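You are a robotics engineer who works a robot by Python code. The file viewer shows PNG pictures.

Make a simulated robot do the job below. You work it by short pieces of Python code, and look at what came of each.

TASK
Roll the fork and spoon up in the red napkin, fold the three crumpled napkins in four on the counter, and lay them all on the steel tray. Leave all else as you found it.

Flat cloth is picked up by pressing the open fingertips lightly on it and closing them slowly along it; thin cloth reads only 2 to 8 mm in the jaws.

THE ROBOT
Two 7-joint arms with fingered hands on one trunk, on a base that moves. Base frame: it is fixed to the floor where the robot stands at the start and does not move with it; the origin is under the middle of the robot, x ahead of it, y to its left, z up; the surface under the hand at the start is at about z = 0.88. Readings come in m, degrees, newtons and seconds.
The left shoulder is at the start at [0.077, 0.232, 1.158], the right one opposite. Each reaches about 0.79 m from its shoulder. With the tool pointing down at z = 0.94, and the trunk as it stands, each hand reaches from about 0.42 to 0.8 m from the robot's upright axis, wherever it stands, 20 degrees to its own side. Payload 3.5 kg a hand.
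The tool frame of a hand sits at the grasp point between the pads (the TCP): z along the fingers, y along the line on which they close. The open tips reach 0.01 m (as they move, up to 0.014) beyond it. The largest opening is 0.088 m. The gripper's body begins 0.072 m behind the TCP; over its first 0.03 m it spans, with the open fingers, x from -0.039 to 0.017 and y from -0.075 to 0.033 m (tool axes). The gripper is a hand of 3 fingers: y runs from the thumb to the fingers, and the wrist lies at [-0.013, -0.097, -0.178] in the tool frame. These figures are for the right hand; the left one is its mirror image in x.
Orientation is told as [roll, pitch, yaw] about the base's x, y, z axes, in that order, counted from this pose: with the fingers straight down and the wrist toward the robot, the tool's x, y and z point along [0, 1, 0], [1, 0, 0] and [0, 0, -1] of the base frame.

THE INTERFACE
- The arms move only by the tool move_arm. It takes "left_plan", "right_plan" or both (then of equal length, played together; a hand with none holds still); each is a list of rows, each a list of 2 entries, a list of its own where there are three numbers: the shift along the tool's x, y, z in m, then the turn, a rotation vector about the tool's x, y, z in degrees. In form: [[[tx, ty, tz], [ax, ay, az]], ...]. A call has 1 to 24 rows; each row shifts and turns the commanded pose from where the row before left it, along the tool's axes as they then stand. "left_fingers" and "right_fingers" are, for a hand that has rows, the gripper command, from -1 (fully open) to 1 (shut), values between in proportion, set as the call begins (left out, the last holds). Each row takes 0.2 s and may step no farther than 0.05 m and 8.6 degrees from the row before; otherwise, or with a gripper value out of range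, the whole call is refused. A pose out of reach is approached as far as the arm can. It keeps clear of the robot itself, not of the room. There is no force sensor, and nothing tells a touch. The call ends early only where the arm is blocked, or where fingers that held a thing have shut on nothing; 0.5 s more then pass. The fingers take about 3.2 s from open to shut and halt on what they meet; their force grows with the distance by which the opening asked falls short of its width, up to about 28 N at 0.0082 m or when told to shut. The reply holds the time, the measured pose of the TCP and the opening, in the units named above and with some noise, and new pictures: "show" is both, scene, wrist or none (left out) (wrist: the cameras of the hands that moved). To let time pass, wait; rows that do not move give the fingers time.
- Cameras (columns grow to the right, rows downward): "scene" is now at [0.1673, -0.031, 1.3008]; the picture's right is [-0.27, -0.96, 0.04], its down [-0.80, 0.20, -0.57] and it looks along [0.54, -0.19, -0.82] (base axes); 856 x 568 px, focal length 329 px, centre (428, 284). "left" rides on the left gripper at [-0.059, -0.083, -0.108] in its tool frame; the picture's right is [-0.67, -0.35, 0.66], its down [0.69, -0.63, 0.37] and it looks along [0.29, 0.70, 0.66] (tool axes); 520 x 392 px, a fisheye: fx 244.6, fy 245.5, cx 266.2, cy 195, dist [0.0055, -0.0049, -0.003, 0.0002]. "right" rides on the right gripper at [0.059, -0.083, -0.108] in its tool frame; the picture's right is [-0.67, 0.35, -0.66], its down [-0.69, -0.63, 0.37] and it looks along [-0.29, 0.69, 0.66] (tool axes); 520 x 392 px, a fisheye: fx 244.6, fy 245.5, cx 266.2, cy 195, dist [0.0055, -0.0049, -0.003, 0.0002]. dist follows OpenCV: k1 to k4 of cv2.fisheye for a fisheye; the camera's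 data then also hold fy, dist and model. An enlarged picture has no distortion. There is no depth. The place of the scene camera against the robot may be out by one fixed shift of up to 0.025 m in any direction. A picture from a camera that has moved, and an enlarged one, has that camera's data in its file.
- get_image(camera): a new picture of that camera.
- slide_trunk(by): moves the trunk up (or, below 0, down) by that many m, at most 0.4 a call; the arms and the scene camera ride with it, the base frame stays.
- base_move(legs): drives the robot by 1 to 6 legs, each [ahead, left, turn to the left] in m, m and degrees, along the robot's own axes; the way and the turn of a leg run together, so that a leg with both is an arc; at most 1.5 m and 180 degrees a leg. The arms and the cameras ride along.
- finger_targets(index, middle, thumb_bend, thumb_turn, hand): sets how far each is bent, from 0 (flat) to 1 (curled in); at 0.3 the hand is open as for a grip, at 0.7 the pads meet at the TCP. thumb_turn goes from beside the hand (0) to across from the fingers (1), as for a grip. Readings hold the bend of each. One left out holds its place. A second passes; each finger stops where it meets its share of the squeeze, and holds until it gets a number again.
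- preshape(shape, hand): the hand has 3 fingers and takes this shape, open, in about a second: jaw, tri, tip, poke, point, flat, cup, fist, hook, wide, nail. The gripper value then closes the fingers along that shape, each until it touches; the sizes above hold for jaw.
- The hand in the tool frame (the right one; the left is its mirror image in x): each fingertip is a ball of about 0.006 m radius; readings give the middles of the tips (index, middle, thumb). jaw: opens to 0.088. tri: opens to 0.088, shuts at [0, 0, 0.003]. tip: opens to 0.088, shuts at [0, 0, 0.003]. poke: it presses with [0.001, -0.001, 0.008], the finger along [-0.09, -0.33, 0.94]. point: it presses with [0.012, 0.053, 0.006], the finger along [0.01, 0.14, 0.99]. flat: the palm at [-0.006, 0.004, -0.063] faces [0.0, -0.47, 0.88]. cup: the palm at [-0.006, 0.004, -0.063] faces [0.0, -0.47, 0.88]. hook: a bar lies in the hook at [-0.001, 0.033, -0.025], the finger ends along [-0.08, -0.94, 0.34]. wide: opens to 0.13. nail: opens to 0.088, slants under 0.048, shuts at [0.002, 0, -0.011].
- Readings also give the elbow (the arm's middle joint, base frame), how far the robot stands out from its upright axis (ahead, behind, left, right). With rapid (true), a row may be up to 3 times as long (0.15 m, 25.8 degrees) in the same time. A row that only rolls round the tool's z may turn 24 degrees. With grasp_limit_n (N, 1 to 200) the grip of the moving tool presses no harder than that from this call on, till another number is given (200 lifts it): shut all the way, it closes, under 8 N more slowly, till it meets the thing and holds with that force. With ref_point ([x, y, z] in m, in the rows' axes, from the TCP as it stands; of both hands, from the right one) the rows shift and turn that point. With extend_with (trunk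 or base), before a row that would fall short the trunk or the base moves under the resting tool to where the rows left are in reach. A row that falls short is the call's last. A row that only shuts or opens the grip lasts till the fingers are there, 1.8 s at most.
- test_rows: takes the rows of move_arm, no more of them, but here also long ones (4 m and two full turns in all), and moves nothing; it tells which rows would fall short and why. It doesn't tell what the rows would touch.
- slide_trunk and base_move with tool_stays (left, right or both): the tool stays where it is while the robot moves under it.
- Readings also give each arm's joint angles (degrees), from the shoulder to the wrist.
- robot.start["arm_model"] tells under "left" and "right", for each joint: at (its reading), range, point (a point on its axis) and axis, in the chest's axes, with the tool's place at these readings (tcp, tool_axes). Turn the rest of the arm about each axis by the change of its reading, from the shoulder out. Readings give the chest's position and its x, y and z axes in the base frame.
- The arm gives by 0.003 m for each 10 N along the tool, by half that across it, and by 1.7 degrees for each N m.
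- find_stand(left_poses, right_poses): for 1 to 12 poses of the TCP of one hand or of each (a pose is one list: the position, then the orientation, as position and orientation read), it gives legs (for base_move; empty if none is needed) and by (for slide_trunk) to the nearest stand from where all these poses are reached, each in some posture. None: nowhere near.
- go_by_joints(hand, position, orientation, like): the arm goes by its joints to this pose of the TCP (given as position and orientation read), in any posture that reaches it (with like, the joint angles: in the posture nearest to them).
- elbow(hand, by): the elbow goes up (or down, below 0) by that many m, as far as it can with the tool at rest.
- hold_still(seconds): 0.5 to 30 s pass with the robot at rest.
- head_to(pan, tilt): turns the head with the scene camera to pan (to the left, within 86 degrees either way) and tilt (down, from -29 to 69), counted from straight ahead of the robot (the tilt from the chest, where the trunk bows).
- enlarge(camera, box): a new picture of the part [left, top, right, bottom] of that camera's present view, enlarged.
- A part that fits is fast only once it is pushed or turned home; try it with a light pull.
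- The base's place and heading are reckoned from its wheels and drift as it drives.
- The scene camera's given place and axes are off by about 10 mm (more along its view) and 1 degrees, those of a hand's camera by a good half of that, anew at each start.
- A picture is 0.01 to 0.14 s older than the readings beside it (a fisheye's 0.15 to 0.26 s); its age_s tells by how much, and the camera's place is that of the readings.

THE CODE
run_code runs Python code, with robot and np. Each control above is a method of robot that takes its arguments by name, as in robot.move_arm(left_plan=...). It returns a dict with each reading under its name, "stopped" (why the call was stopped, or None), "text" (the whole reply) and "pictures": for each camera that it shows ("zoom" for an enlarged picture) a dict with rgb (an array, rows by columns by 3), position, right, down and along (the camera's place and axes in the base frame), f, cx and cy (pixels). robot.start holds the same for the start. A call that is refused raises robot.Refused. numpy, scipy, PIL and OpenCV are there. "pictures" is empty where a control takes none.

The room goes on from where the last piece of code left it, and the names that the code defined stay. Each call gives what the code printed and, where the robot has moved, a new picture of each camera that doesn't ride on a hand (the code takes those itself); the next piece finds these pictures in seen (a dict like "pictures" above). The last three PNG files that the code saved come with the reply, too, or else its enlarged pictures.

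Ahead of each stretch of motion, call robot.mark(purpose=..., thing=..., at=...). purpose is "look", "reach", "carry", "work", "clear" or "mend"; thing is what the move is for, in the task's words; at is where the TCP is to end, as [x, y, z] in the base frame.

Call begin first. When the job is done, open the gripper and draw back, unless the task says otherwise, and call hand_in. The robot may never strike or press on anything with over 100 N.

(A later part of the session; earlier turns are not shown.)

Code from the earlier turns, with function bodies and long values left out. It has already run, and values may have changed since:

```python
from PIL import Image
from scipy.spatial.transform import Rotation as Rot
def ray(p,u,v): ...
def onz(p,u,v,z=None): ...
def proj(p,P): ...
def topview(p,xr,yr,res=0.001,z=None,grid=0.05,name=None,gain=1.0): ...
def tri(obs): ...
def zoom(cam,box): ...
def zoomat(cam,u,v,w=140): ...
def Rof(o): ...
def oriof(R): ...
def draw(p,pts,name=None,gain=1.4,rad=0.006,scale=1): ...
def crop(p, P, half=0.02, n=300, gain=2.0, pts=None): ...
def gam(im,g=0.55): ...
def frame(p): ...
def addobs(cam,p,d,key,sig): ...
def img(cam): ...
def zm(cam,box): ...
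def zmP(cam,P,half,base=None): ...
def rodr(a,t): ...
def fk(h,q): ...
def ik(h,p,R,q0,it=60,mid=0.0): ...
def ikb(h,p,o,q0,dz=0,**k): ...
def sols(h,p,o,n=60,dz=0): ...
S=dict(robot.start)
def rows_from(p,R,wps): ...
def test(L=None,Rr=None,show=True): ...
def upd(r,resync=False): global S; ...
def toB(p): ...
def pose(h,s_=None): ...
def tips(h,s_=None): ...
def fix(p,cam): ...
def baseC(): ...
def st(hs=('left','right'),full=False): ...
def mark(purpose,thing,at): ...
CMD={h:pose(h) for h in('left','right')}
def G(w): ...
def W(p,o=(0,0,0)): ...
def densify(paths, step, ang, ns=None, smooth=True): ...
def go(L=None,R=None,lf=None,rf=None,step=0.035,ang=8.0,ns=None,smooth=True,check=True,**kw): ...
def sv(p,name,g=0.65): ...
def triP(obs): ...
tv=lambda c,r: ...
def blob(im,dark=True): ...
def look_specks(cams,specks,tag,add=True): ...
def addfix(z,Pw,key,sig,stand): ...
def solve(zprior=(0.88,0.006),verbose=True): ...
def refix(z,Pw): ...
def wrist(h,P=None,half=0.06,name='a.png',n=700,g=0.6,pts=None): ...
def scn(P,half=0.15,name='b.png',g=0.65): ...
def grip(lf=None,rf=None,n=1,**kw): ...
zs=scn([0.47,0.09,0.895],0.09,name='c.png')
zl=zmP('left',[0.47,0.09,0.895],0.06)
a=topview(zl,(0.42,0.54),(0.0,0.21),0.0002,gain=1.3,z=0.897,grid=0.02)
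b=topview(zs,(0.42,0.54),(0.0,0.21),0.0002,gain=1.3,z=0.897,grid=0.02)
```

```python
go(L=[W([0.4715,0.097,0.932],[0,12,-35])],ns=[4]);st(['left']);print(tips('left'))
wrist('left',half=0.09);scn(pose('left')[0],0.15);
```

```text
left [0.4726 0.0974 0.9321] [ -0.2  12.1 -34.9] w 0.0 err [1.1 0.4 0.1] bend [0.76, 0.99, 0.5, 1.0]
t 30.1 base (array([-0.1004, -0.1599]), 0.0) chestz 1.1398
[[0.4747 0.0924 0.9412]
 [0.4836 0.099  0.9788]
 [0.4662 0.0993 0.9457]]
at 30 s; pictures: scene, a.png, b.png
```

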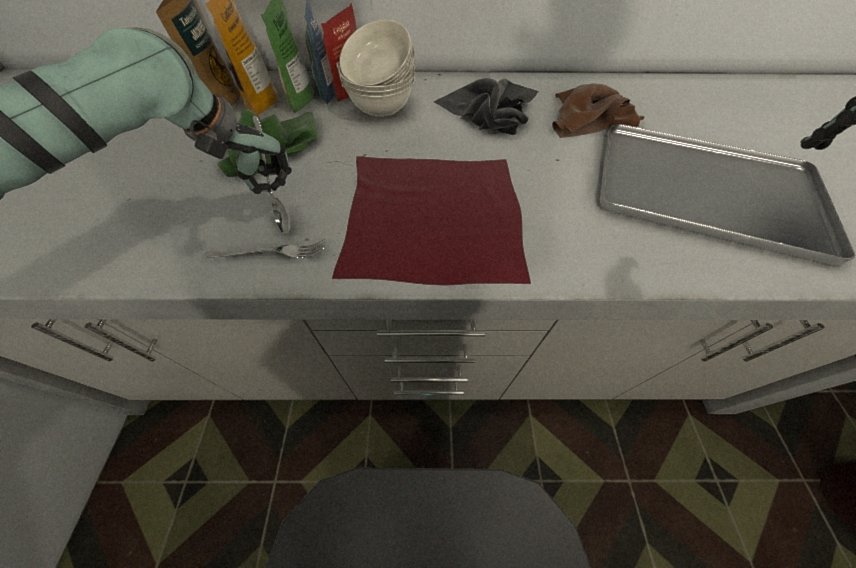

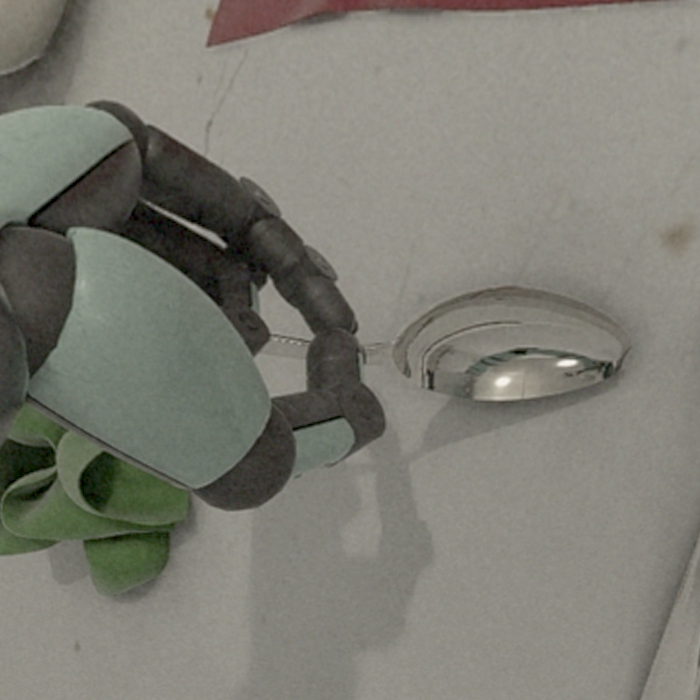

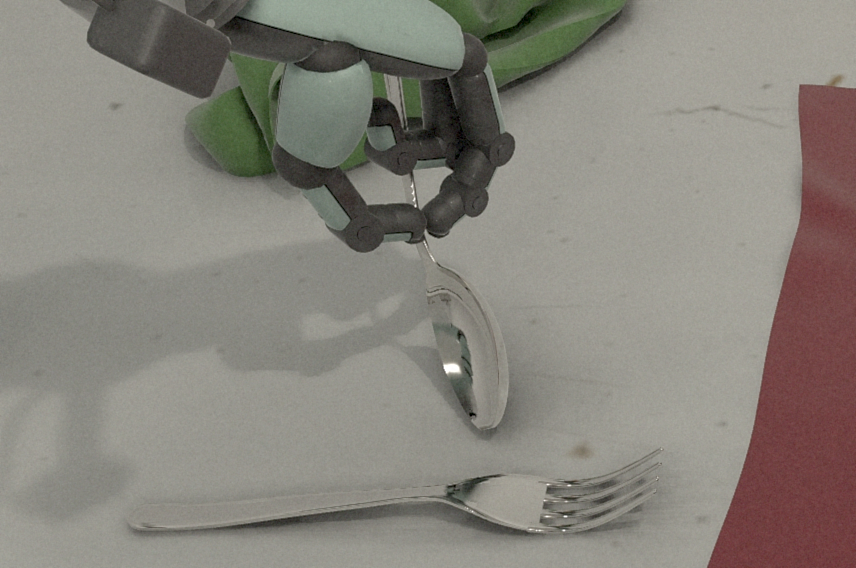

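```python
go(L=[W([0.4715,0.097,0.932],[0,12,-35]),W([0.4715,0.097,0.950],[0,12,-35])],ns=[2,3],lf=1,grasp_limit_n=10);st(['left']);print(tips('left'))
wrist('left',half=0.09);scn(pose('left')[0],0.15);
```

```text
left [0.4719 0.0972 0.9502] [ -0.2  12.  -34.9] w 0.0 err [0.4 0.2 0.2] bend [0.76, 1.0, 0.5, 1.0]
t 31.5 base (array([-0.1004, -0.1599]), 0.0) chestz 1.1399
[[0.474  0.0923 0.9594]
 [0.4821 0.0985 0.9983]
 [0.4655 0.0992 0.9638]]
at 32 s; pictures: scene, a.png, b.png
```

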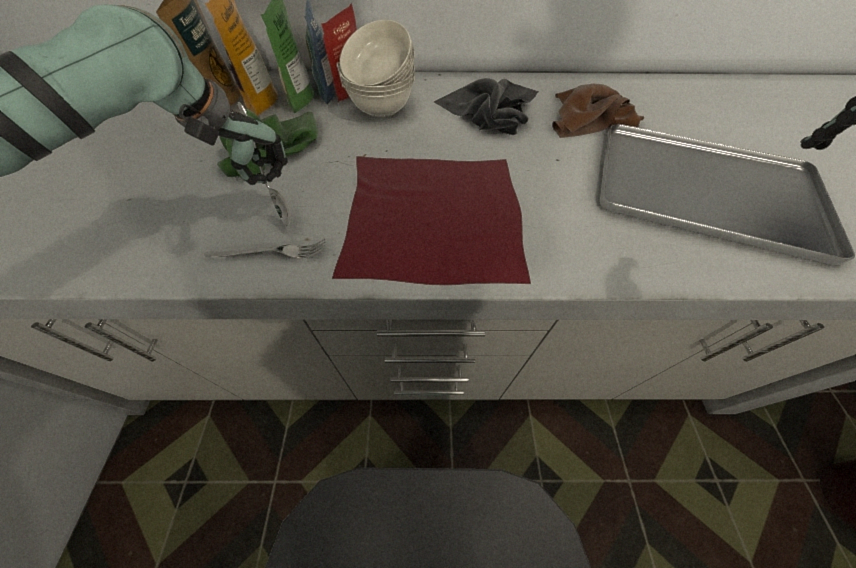

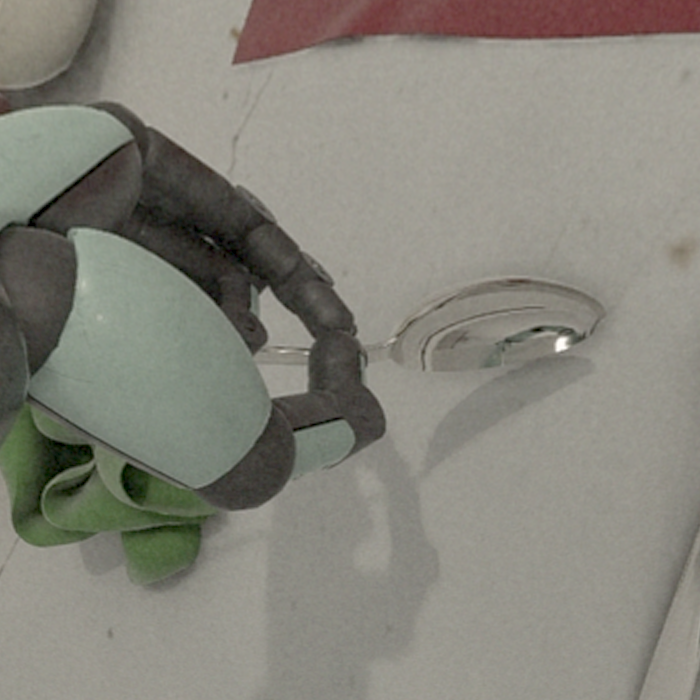

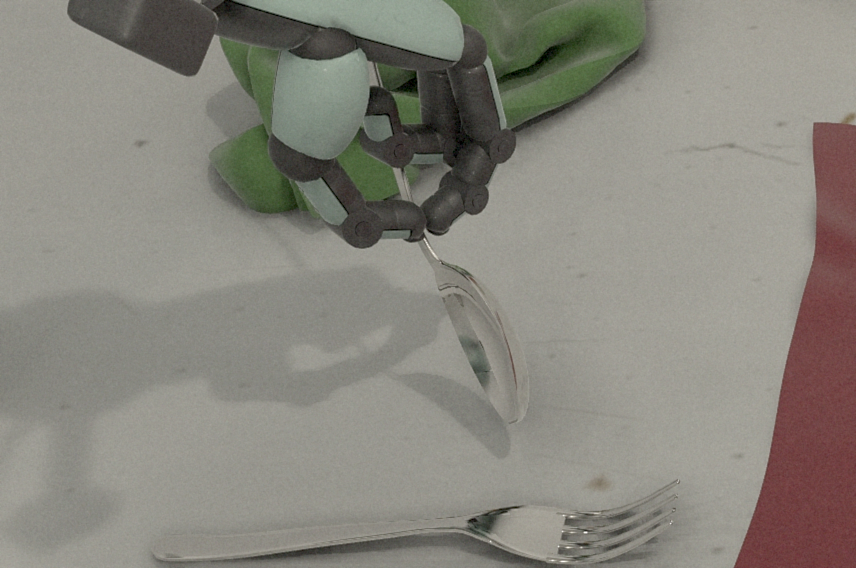

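```python
ql,_=wrist('left',half=0.09,name=None);zs=scn(pose('left')[0],0.15,name=None)
tip,e1=tri([(ql,606,316),(zs,516,422)]);neck,e2=tri([(ql,391,351),(zs,438,260)])
print(tip,e1,neck,e2);d=(tip-neck);print(np.linalg.norm(d),d/np.linalg.norm(d))
p,R=pose('left');print('tool',R.T@(tip-p),R.T@(neck-p))
hp,e=tri([(ql,262,354),(zs,399,170)]);print(hp,e,R.T@(hp-p))
sv(zm('scene',[200,80,330,240]),'a.png')
```

```text
[0.425  0.0701 0.9059] [0.0003 0.0003] [0.4622 0.0934 0.9484] [0.0011 0.0011]
0.06108908598085573 [-0.6089 -0.3812 -0.6956]
tool [-0.0489 -0.0133  0.0483] [-0.0087 -0.0053  0.003 ]
[0.4809 0.1023 0.9726] [0.0007 0.0007] [ 0.0092 -0.0002 -0.0229]
at 32 s; pictures: a.png
```

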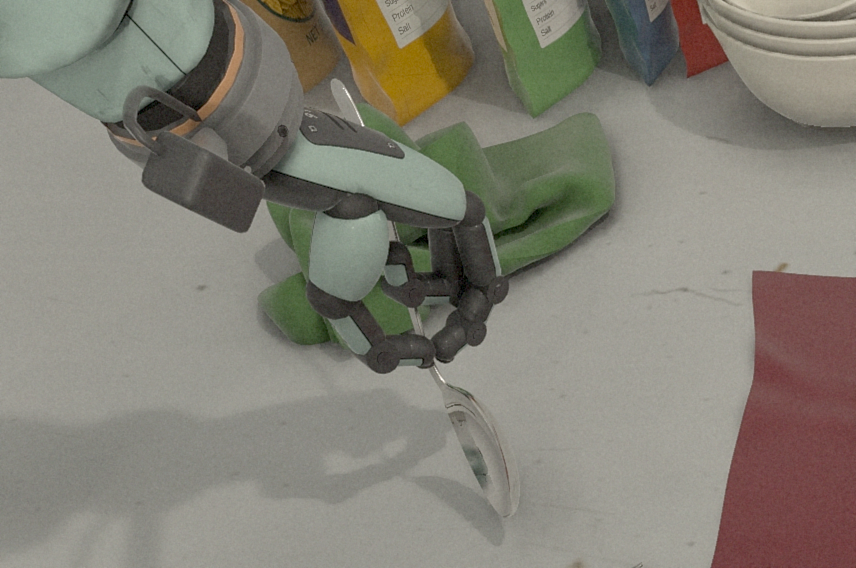

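```python
piv=np.array([-0.002,-0.003,-0.006]);tipT=np.array([-0.049,-0.013,0.048])
def tcp_for(tipW,o,th):
    t=piv+Rot.from_euler('y',-th,degrees=True).apply(tipT-piv);return W(np.array(tipW)-Rof(o)@t,o)
tipW=np.array([0.432,-0.254,0.886])
w1=tcp_for(tipW+[0,0,0.025],[0,0,5],0);w2=tcp_for(tipW,[0,0,5],0)
arc=[tcp_for(tipW+[0,0,dz],[0,pt,5],th) for th,pt,dz in((15,4,0.002),(28,12,0.008),(40,25,0.014))]
print([w[0] for w in [w1,w2]+arc])
go(L=[w1,w2],ns=[13,3]);st(['left'])
ql,_=wrist('left',half=0.09);zs=scn(pose('left')[0],0.15)
```

```text
[array([ 0.4407, -0.2041,  0.959 ]), array([ 0.4407, -0.2041,  0.934 ]), array([ 0.4419, -0.1915,  0.921 ]), array([ 0.4427, -0.1839,  0.9105]), array([ 0.4396, -0.1803,  0.8992])]
left [ 0.4412 -0.2034  0.9352] [0.2 0.1 5. ] w 0.0 err [0.5 0.7 1.2] bend [0.76, 1.0, 0.52, 1.0]
t 35.9 base (array([-0.1004, -0.1599]), 0.0) chestz 1.1398
at 36 s; pictures: scene, a.png, b.png
```

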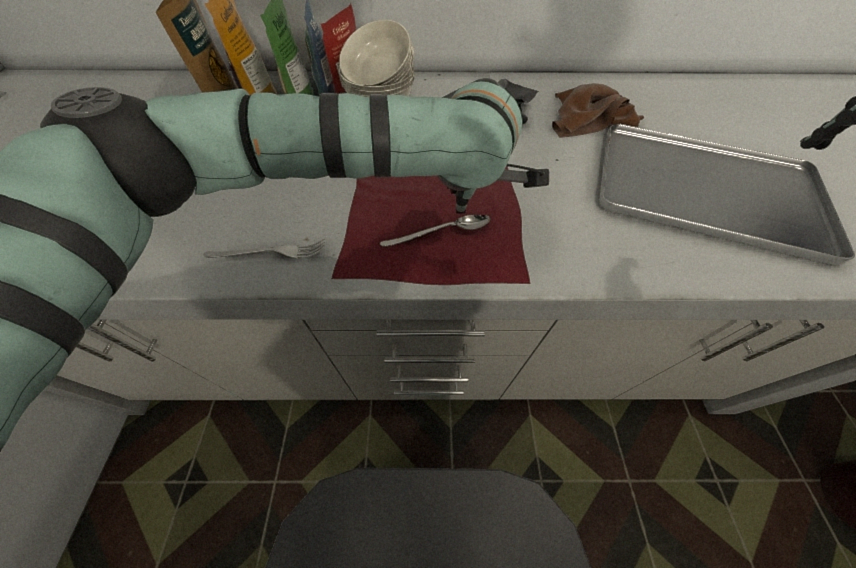

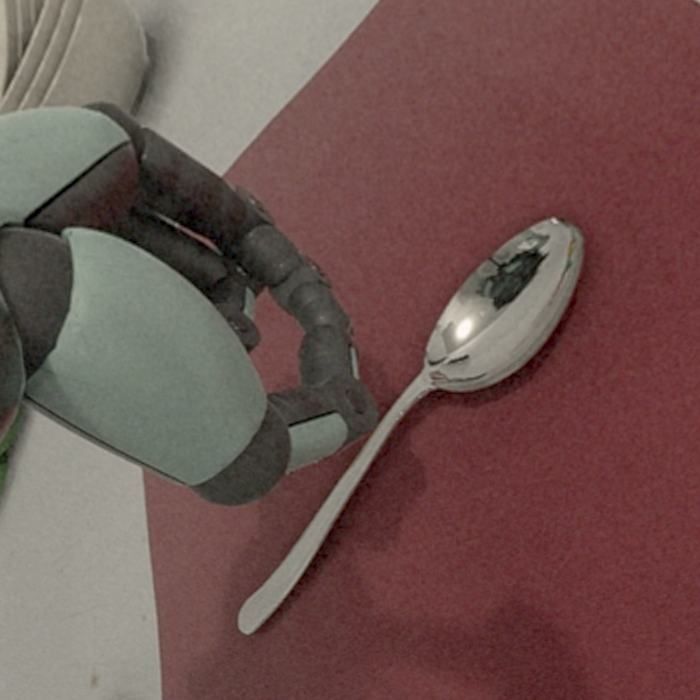

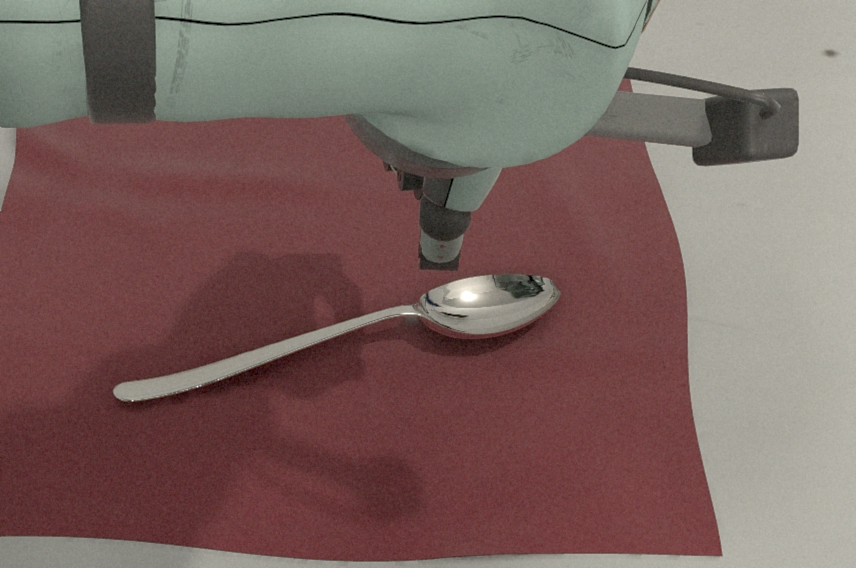

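```python
for n,a,b in [('tip',(562,219),(559,291)),('neck',(430,376),(420,311)),('end',(244,631),(113,393))]: print(n,*tri([(ql,*a),(zs,*b)]))
ps=img('scene');z=zm('scene',[320,170,545,300]);topview(z,(0.30,0.56),(-0.35,0.03),0.0004,name='a.png',gain=1.4,z=0.883)
z=zm('scene',[195,215,335,280]);sv(z,'b.png')
```

```text
tip [ 0.4599 -0.2605  0.8926] [0.0023 0.0023]
neck [ 0.443  -0.2027  0.8953] [0.0003 0.0003]
end [ 0.4048 -0.0794  0.8844] [0.0014 0.0014]
at 36 s; pictures: a.png, b.png
```

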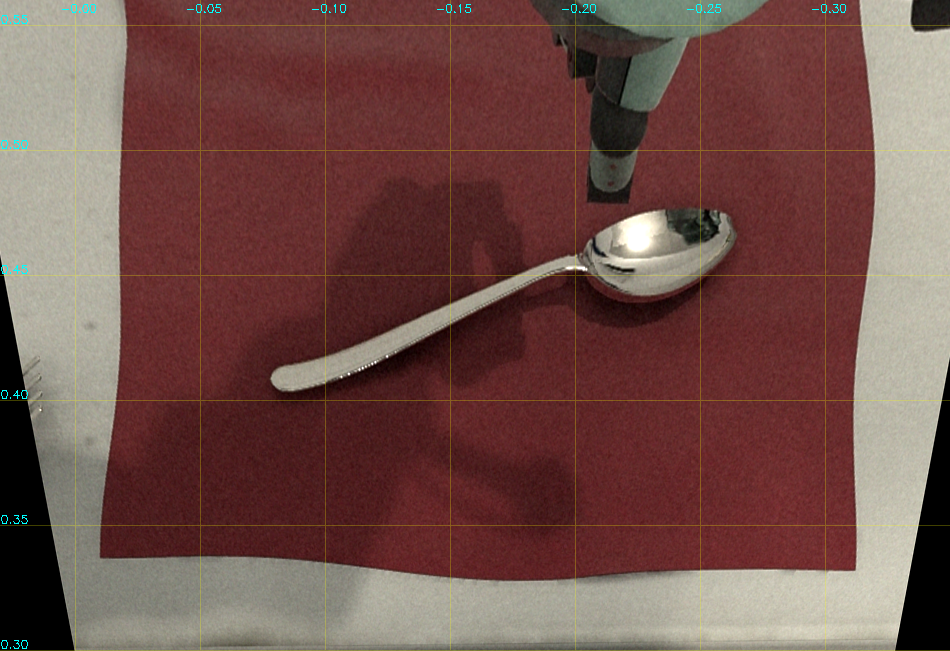

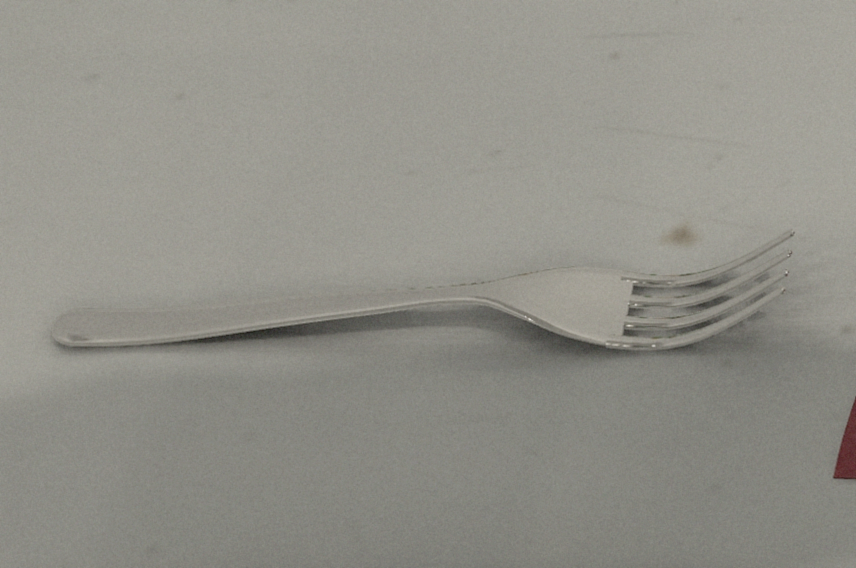

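```python
mark('mend','spoon',[0.458,-0.166,0.884])
c=np.array([0.450,-0.228]);rad=0.062
def arcpt(a,z,off=0.0):
    a_=np.radians(a);return W([c[0]-rad*np.sin(a_)+off*np.cos(a_),c[1]+rad*np.cos(a_)+off*np.sin(a_),z],[0,0,a])
go(L=[arcpt(17,0.91),arcpt(17,0.8835),arcpt(8,0.8835,0.008),arcpt(0,0.8835,0.0085)],lf=G(0.025),ns=[5,3,3,2]);st(['left'])
mark('reach','fork',[0.384,0.14,0.879])
go(L=[arcpt(0,0.895,0.003),arcpt(0,0.925,0.0),W([0.39,0.10,0.935],[0,0,2]),W([0.384,0.14,0.905],[0,0,3])],ns=[1,1,7,2]);st(['left'])
ql,_=wrist('left',half=0.07);zs=scn([0.385,0.11,0.885],0.11,name=None)
zl=zmP('left',[0.385,0.12,0.885],0.08)
a=topview(zl,(0.35,0.43),(0.0,0.21),0.0002,gain=1.3,z=0.887,grid=0.02);b=topview(zs,(0.35,0.43),(0.0,0.21),0.0002,gain=1.3,z=0.887,grid=0.02)
Image.fromarray(np.vstack([a,b])).save('b.png')
```

```text
left [ 0.4591 -0.1655  0.8841] [-0.  -0.2  0. ] w 0.0256 err [0.6 0.5 0.6] bend [0.7, 0.93, 0.5, 1.0]
t 38.9 base (array([-0.1004, -0.1599]), 0.0) chestz 1.1398
Traceback (most recent call last):
  File "code32", line 8, in <module>
    go(L=[arcpt(0,0.895,0.003),arcpt(0,0.925,0.0),W([0.39,0.10,0.935],[0,0,2]),W([0.384,0.14,0.905],[0,0,3])],ns=[1,1,7,2]);st(['left'])
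    ~~^^^^^^^^^^^^^^^^^^^^^^^^^^^^^^^^^^^^^^^^^^^^^^^^^^^^^^^^^^^^^^^^^^^^^^^^^^^^^^^^^^^^^^^^^^^^^^^^^^^^^^^^^^^^^^^^^^^^^
  File "code14", line 32, in go
    r=robot.move_arm(**k)
Refused: row 6 steps farther than a row can; nothing moved
at 39 s; pictures: scene
```

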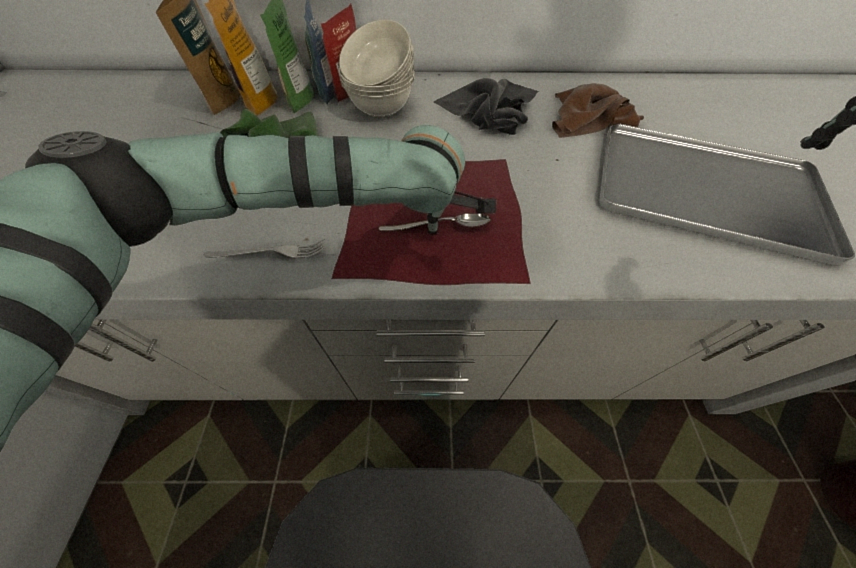

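```python
_dens=densify
def densify(paths,step,ang,ns=None,smooth=True):
    hs=list(paths);K=len(paths[hs[0]])
    if ns is None:
        P={h:[CMD[h]]+list(paths[h]) for h in hs};stp=np.broadcast_to(step,K)
        ns=[max(1,int(np.ceil(max(max(np.linalg.norm(P[h][k+1][0]-P[h][k][0])/stp[k],np.degrees(Rot.from_matrix(P[h][k][1].T@P[h][k+1][1]).magnitude())/ang) for h in hs)-1e-6))) for k in range(K)]
    ns=list(ns)
    while True:
        D=_dens(paths,step,ang,ns,smooth);seg=np.repeat(np.arange(K),ns);bad=set()
        for h in hs:
            for i,(t,a) in enumerate(rows_from(*CMD[h],D[h])):
                if np.linalg.norm(t)>0.0495 or np.linalg.norm(a)>8.55: bad.add(seg[i])
        if not bad: return D
        for k in bad: ns[k]+=1
z=zm('scene',[320,170,545,300]);topview(z,(0.30,0.56),(-0.35,0.03),0.0004,name='c.png',gain=1.4,z=0.884)
print(onz(z,*proj(img('scene'),[0,0,0]))if 0 else '')
```

```text
at 39 s; pictures: c.png
```

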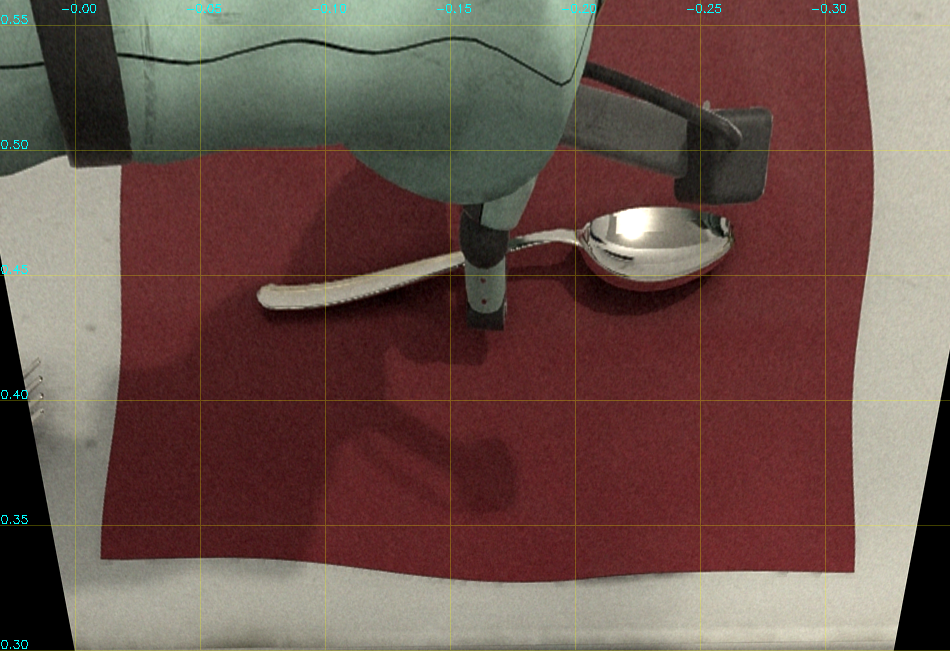

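```python
go(L=[arcpt(0,0.895,0.003),arcpt(0,0.925,0.0),W([0.39,0.10,0.935],[0,0,2]),W([0.384,0.14,0.900],[0,0,3])],ns=[1,1,7,2]);st(['left'])
ql,_=wrist('left',half=0.07);zs=scn([0.385,0.11,0.885],0.11,name=None)
zl=zmP('left',[0.385,0.12,0.885],0.08)
a=topview(zl,(0.35,0.43),(0.0,0.21),0.0002,gain=1.3,z=0.887,grid=0.02);b=topview(zs,(0.35,0.43),(0.0,0.21),0.0002,gain=1.3,z=0.887,grid=0.02)
Image.fromarray(np.vstack([a,b])).save('b.png')
```

```text
left [0.3841 0.1413 0.8997] [-0.4  0.   2.9] w 0.0256 err [ 0.1  1.3 -0.3] bend [0.7, 0.93, 0.5, 1.0]
t 41.9 base (array([-0.1004, -0.1599]), 0.0) chestz 1.1394
at 42 s; pictures: scene, a.png, b.png
```

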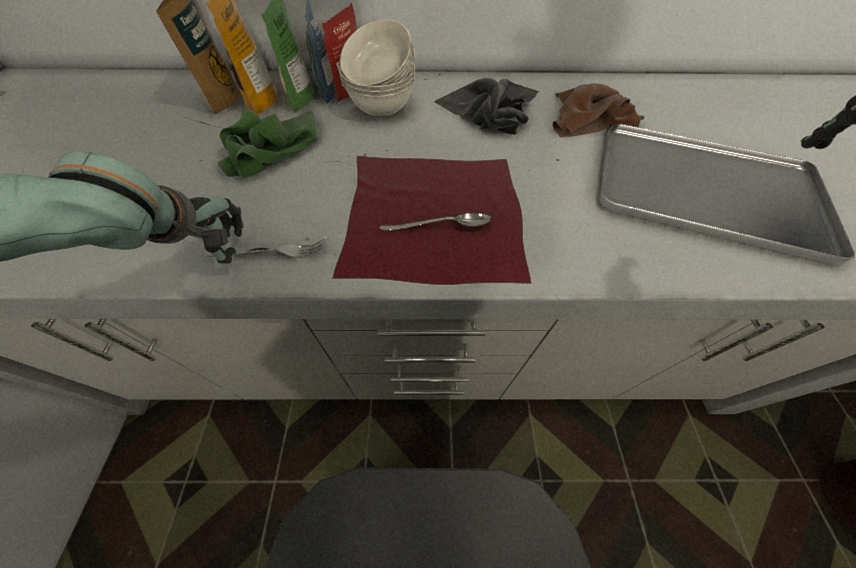

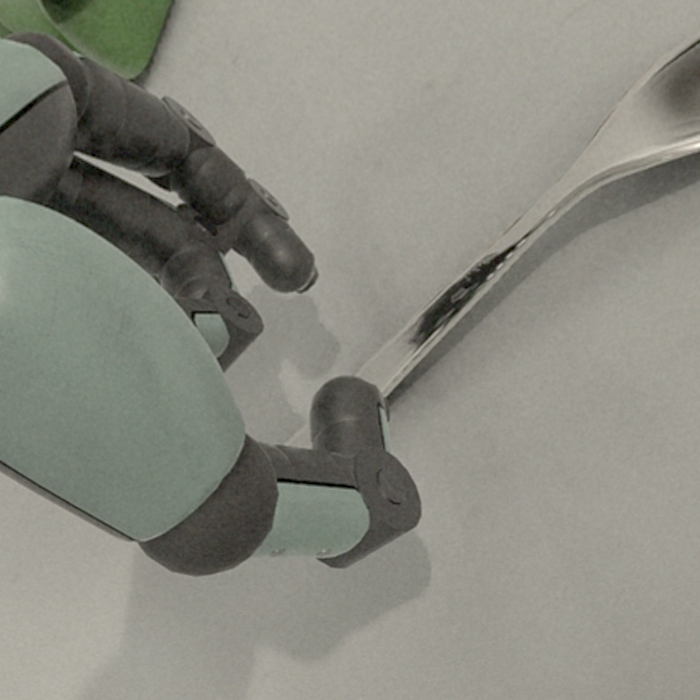

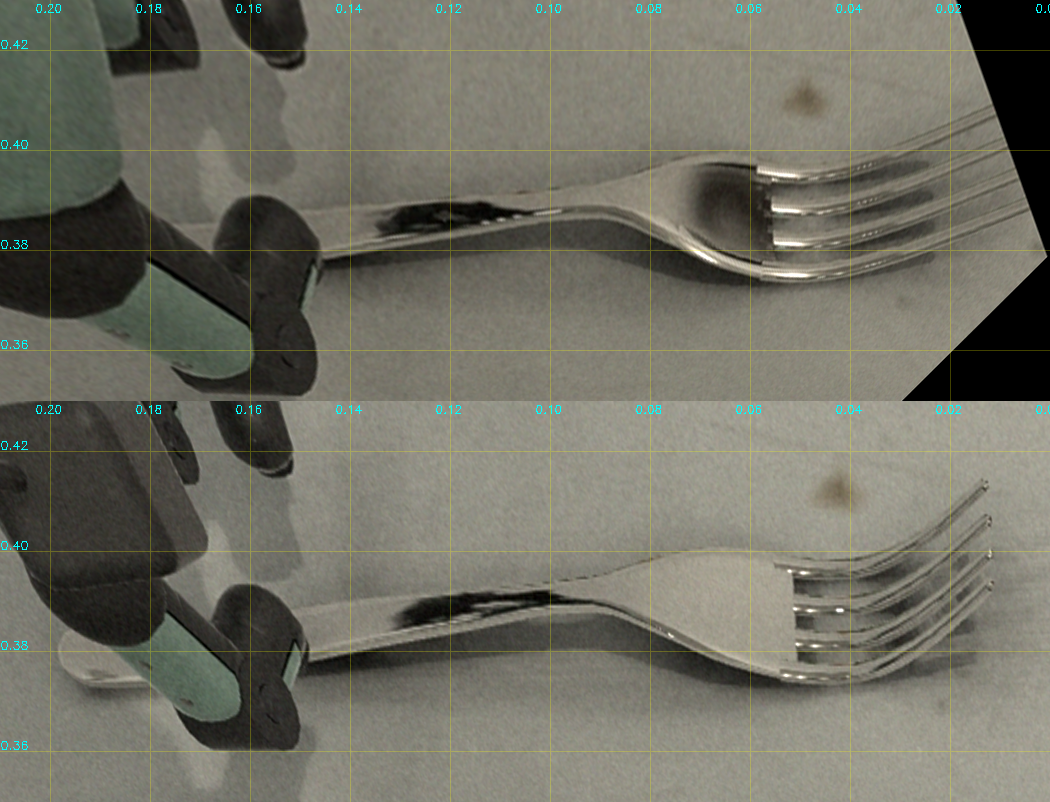

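```python
go(L=[W([0.385,0.139,0.8793],[0,0,3])],ns=[3],lf=G(0.021));print(tips('left'));st(['left'])
grip(lf=1,grasp_limit_n=8);st(['left']);print(tips('left'))
_,a=wrist('left',half=0.04,name=None,n=500)
mark('carry','fork',[0.447,-0.12,0.892])
go(L=[W([0.385,0.139,0.8953],[0,0,3])],ns=[2]);st(['left']);print(tips('left'))
_,b=wrist('left',half=0.07,name=None,n=500);Image.fromarray(np.hstack([a,b])).save('a.png');scn([0.385,0.11,0.89],0.11);
```

```text
[[0.4017 0.1386 0.8903]
 [0.3817 0.1459 0.9191]
 [0.3678 0.1371 0.8921]]
left [0.3849 0.1391 0.8793] [-0.3 -0.   3. ] w 0.0214 err [-0.1  0.1  0. ] bend [0.71, 0.93, 0.5, 1.0]
t 43.6 base (array([-0.1004, -0.1599]), 0.0) chestz 1.1394
left [0.3857 0.1389 0.8802] [-0.3 -0.   3. ] w 0.0024 err [ 0.7 -0.1  0.9] bend [0.75, 0.97, 0.5, 1.0]
t 45.3 base (array([-0.1004, -0.1599]), 0.0) chestz 1.1394
[[0.3908 0.1366 0.8894]
 [0.3821 0.1462 0.9248]
 [0.3745 0.1358 0.8913]]
left [0.3848 0.1391 0.8958] [-0.3 -0.   3. ] w 0.0024 err [-0.2  0.1  0.5] bend [0.75, 1.0, 0.5, 1.0]
t 46.2 base (array([-0.1004, -0.1599]), 0.0) chestz 1.1394
[[0.3898 0.1368 0.905 ]
 [0.3828 0.1463 0.9451]
 [0.3735 0.1361 0.9069]]
at 46 s; pictures: scene, a.png, b.png
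```

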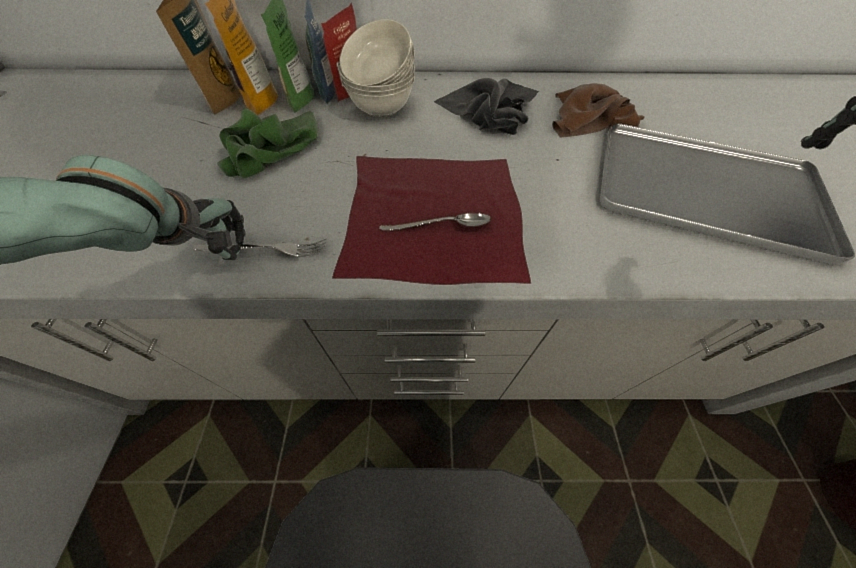

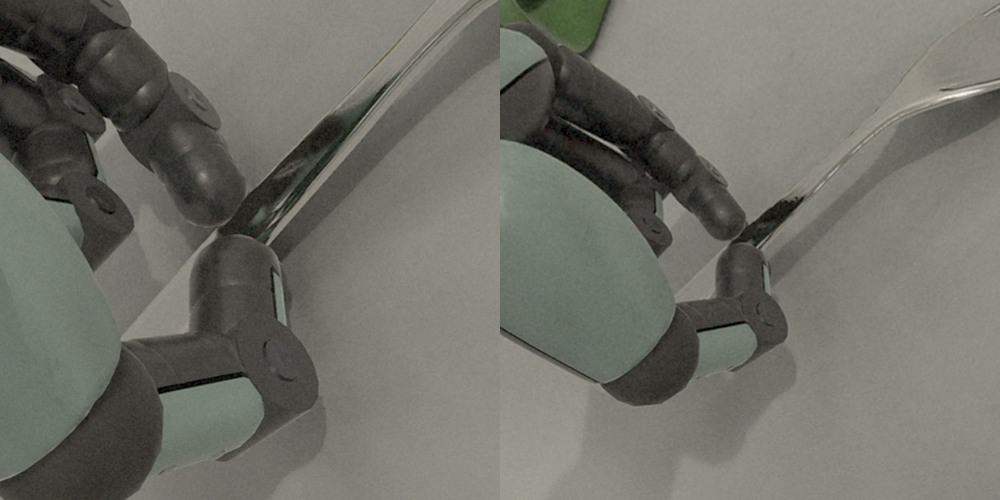

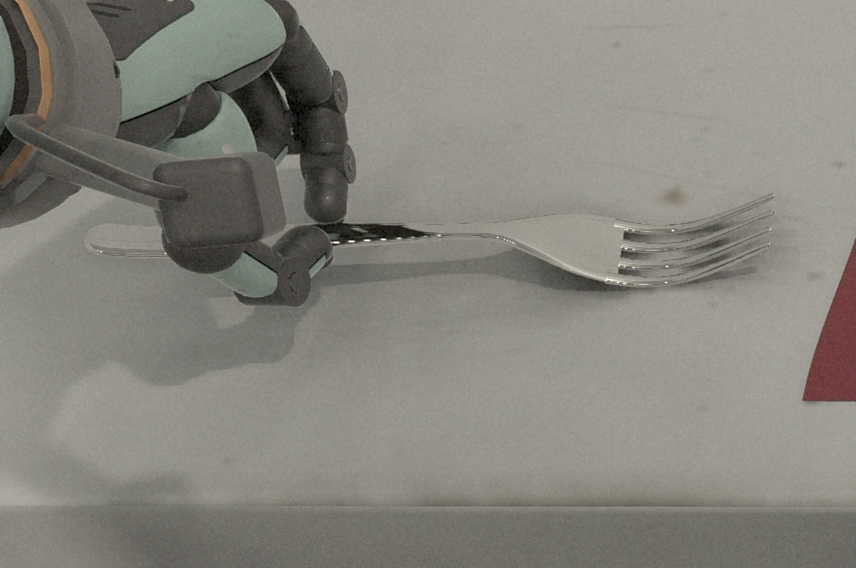

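```python
go(L=[W([0.385,0.135,0.906],[-32,0,3])],ns=[6]);st(['left']);print(tips('left'))
_,b=wrist('left',half=0.09);scn([0.385,0.11,0.9],0.13);
```

```text
left [0.3858 0.1363 0.9064] [-32.1   0.    2.9] w 0.0024 err [0.8 1.3 0.4] bend [0.75, 1.0, 0.5, 1.0]
t 47.7 base (array([-0.1004, -0.1599]), 0.0) chestz 1.1394
[[0.3906 0.1393 0.9156]
 [0.3823 0.1692 0.9444]
 [0.3738 0.1387 0.9173]]
at 48 s; pictures: scene, a.png, b.png
```

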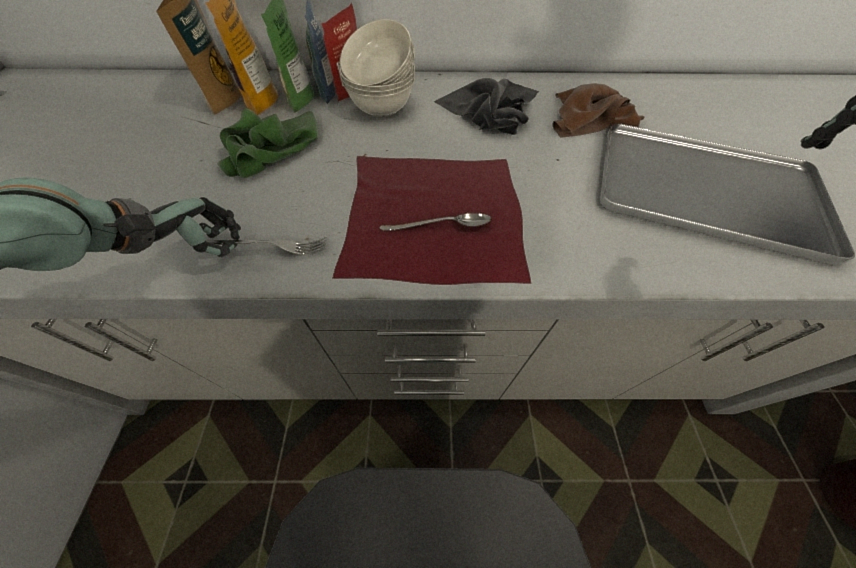

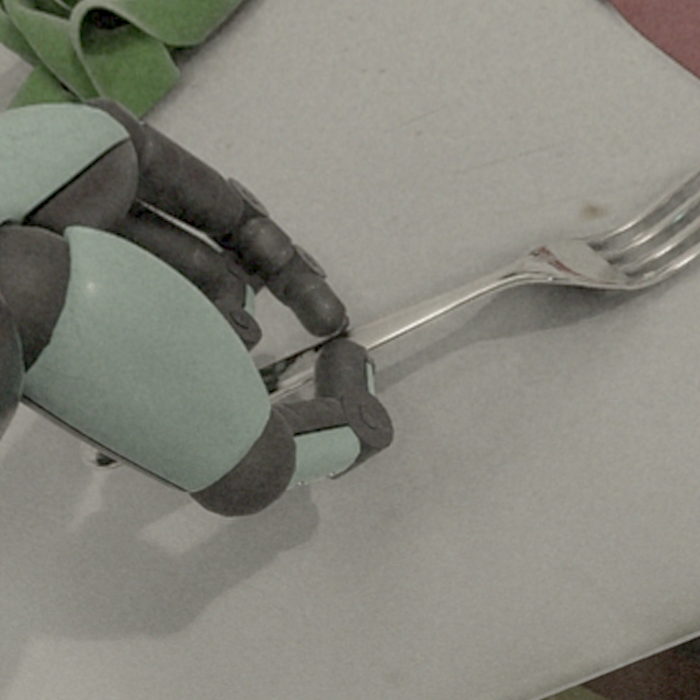

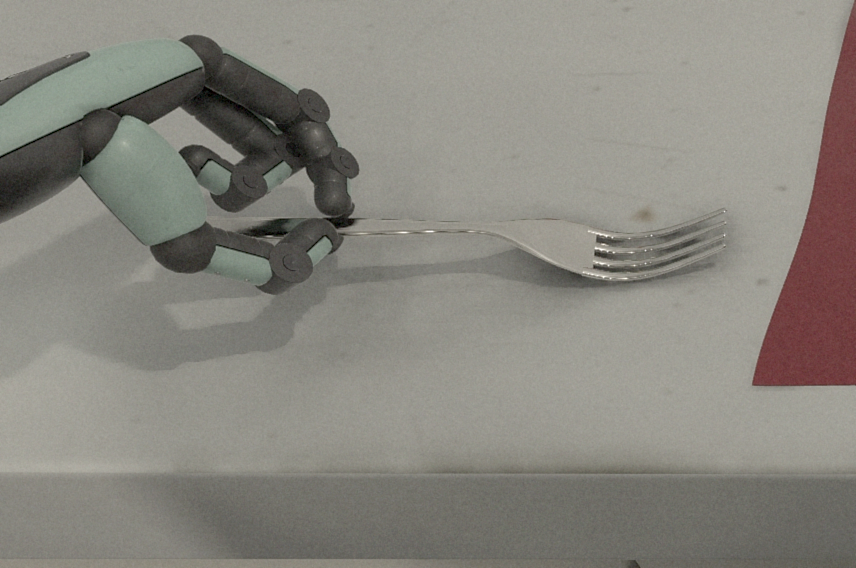

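```python
go(L=[W([0.387,0.132,0.925],[-40,0,3])],ns=[4]);st(['left']);print(tips('left'))
ql,b=wrist('left',half=0.12);zs=scn([0.385,0.11,0.9],0.13);
```

```text
left [0.3879 0.1329 0.9256] [-40.1   0.3   2.8] w 0.0024 err [0.9 0.9 0.6] bend [0.75, 1.0, 0.5, 1.0]
t 49.0 base (array([-0.1004, -0.1599]), 0.0) chestz 1.1394
[[0.3927 0.1371 0.9343]
 [0.3843 0.1708 0.9586]
 [0.3759 0.1368 0.936 ]]
at 49 s; pictures: scene, a.png, b.png
```

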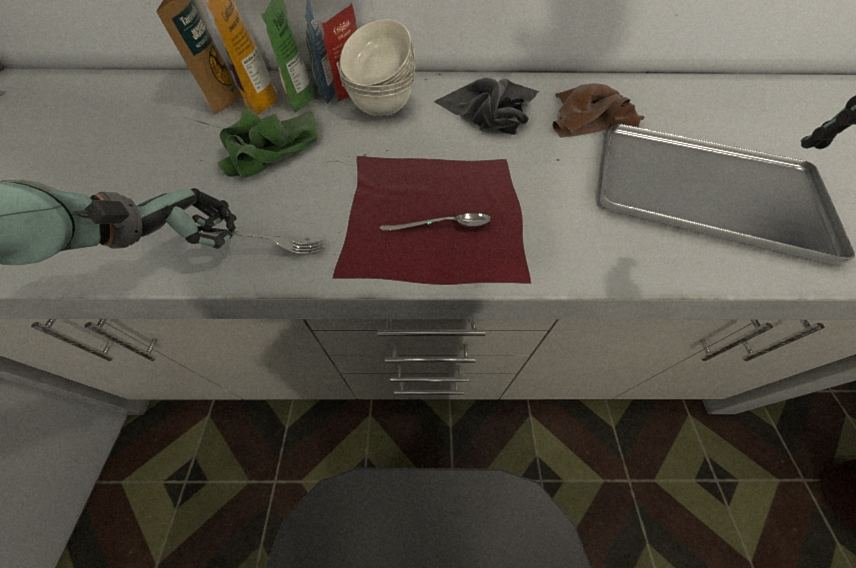

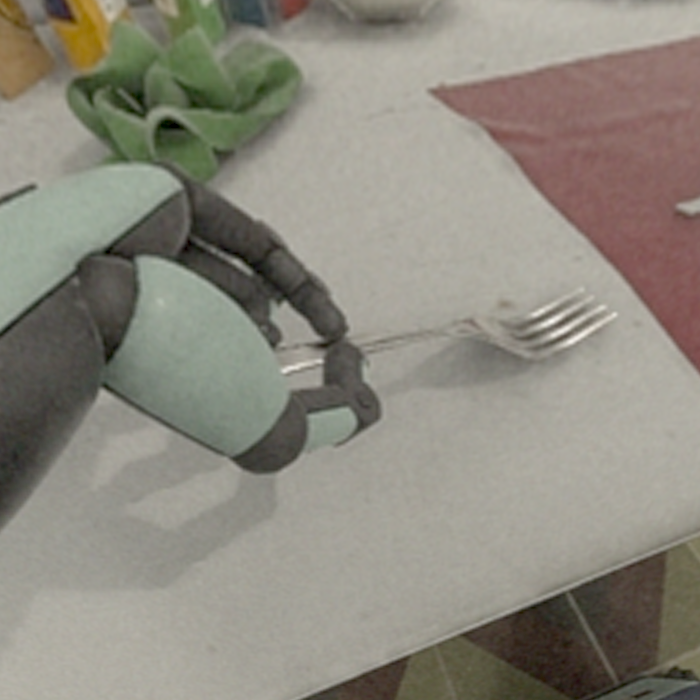

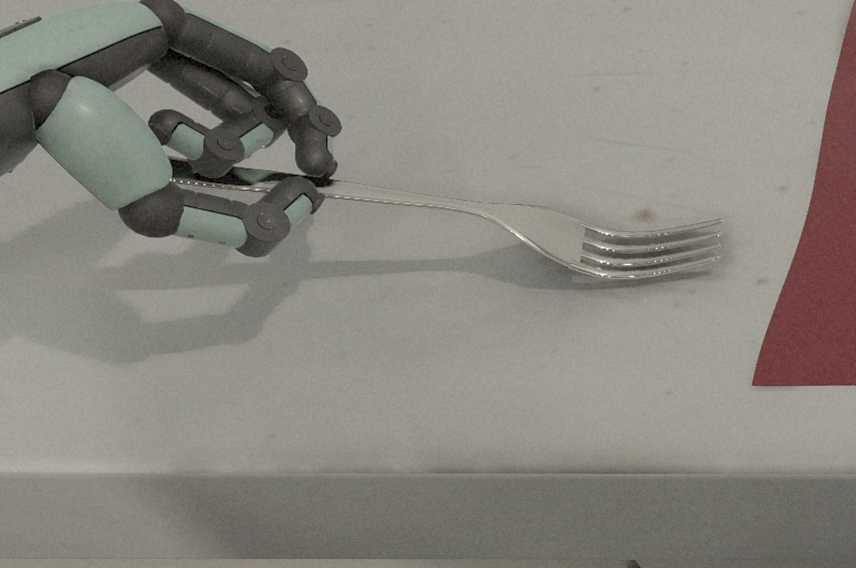

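```python
tip,e1=tri([(ql,600,302),(zs,720,240)]);neck,e2=tri([(ql,445,330),(zs,480,210)]);p,R=pose('left')
print(tip,e1,neck,e2,tip-p,neck-p)
go(L=[W([0.392,0.125,0.945],[-40,0,3]),W([0.440,-0.06,0.956],[-40,0,6]),W([0.446,-0.148,0.955],[-40,0,7])],ns=[3,9,5]);st(['left'])
ql,b=wrist('left',P=[0.45,-0.2,0.91],half=0.1);zs=scn([0.45,-0.18,0.9],0.13);
```

```text
[0.398  0.0105 0.8896] [0.0002 0.0002] [0.3954 0.0918 0.9082] [0.0004 0.0004] [ 0.01   -0.1224 -0.036 ] [ 0.0075 -0.0411 -0.0174]
left [ 0.4466 -0.1478  0.9555] [-40.2   0.1   6.7] w 0.002 err [0.6 0.2 0.5] bend [0.75, 1.0, 0.5, 1.0]
t 53.2 base (array([-0.1004, -0.1599]), 0.0) chestz 1.1395
at 53 s; pictures: scene, a.png, b.png
```

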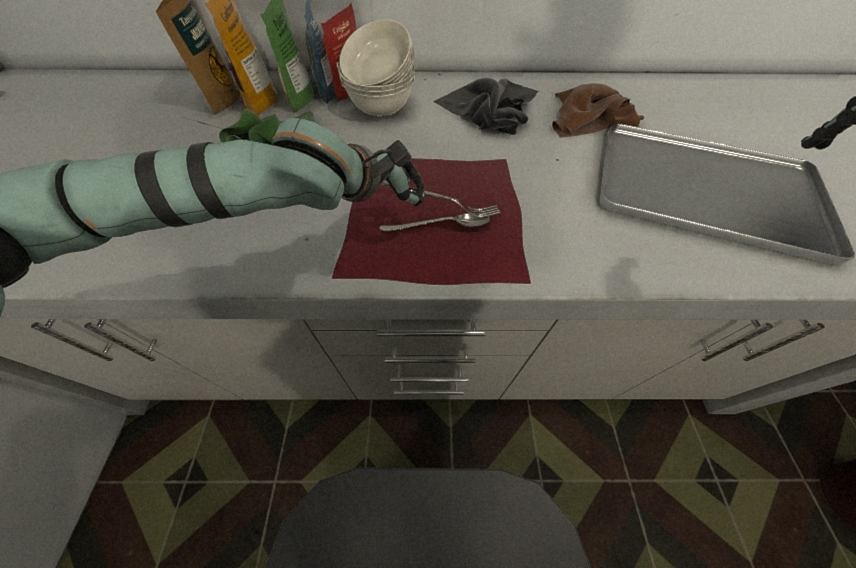

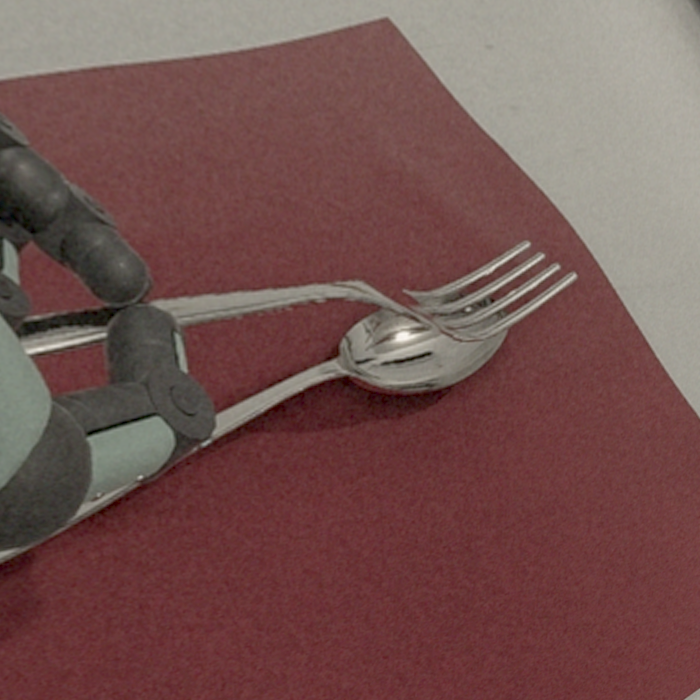

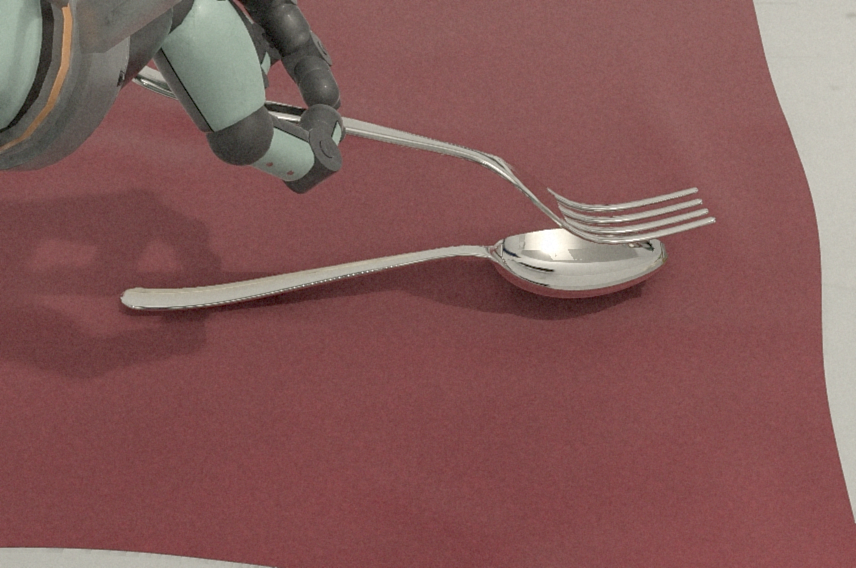

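```python
ft,e=tri([(ql,552,260),(zs,706,205)]);fn,e2=tri([(ql,345,288),(zs,482,158)]);sn,e3=tri([(ql,340,367),(zs,492,252)])
print(ft,e,fn,e2,sn,e3,onz(zs,667,255,0.8955),onz(zs,122,298,0.885),pose('left')[0],tips('left'))
```

```text
[ 0.4527 -0.2699  0.9193] [0.0001 0.0001] [ 0.4504 -0.1942  0.9409] [0.0001 0.0001] [ 0.4534 -0.2006  0.8955] [0.0004 0.0004] [ 0.4532 -0.261   0.8955] [ 0.4404 -0.0738  0.885 ] [ 0.4466 -0.1478  0.9555] [[ 0.4521 -0.1442  0.9645]
 [ 0.4403 -0.1102  0.9884]
 [ 0.4346 -0.1447  0.9656]]
at 53 s; pictures: none, as the robot has not moved
```

```python
mark('carry','fork',[0.448,-0.133,0.894])
go(L=[W([0.4485,-0.145,0.931],[-40,0,7]),W([0.448,-0.137,0.911],[-26,0,7]),W([0.448,-0.133,0.8945],[-8,0,7])],ns=[3,3,4]);st(['left'])
_,a=wrist('left',P=[0.45,-0.18,0.9],half=0.09,name=None,n=500)
mark('clear','fork',[0.44,-0.11,0.94])
go(L=[W([0.448,-0.133,0.8945],[-8,0,7]),W([0.446,-0.128,0.925],[-4,0,4])],lf=G(0.03),ns=[6,2]);st(['left'])
_,b=wrist('left',P=[0.45,-0.17,0.89],half=0.11,name=None,n=500);Image.fromarray(np.hstack([a,b])).save('a.png');zs=scn([0.45,-0.16,0.9],0.17);
```

```text
left [ 0.4482 -0.1332  0.895 ] [-8.1  0.3  6.9] w 0.0022 err [ 0.2 -0.2  0.5] bend [0.75, 1.0, 0.5, 1.0]
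t 55.6 base (array([-0.1004, -0.1599]), 0.0) chestz 1.1401
left [ 0.4462 -0.1276  0.9254] [-4.  -0.1  4.2] w 0.0284 err [0.2 0.4 0.4] bend [0.66, 0.93, 0.49, 1.0]
t 58.4 base (array([-0.1004, -0.1599]), 0.0) chestz 1.1402
at 58 s; pictures: scene, a.png, b.png
```

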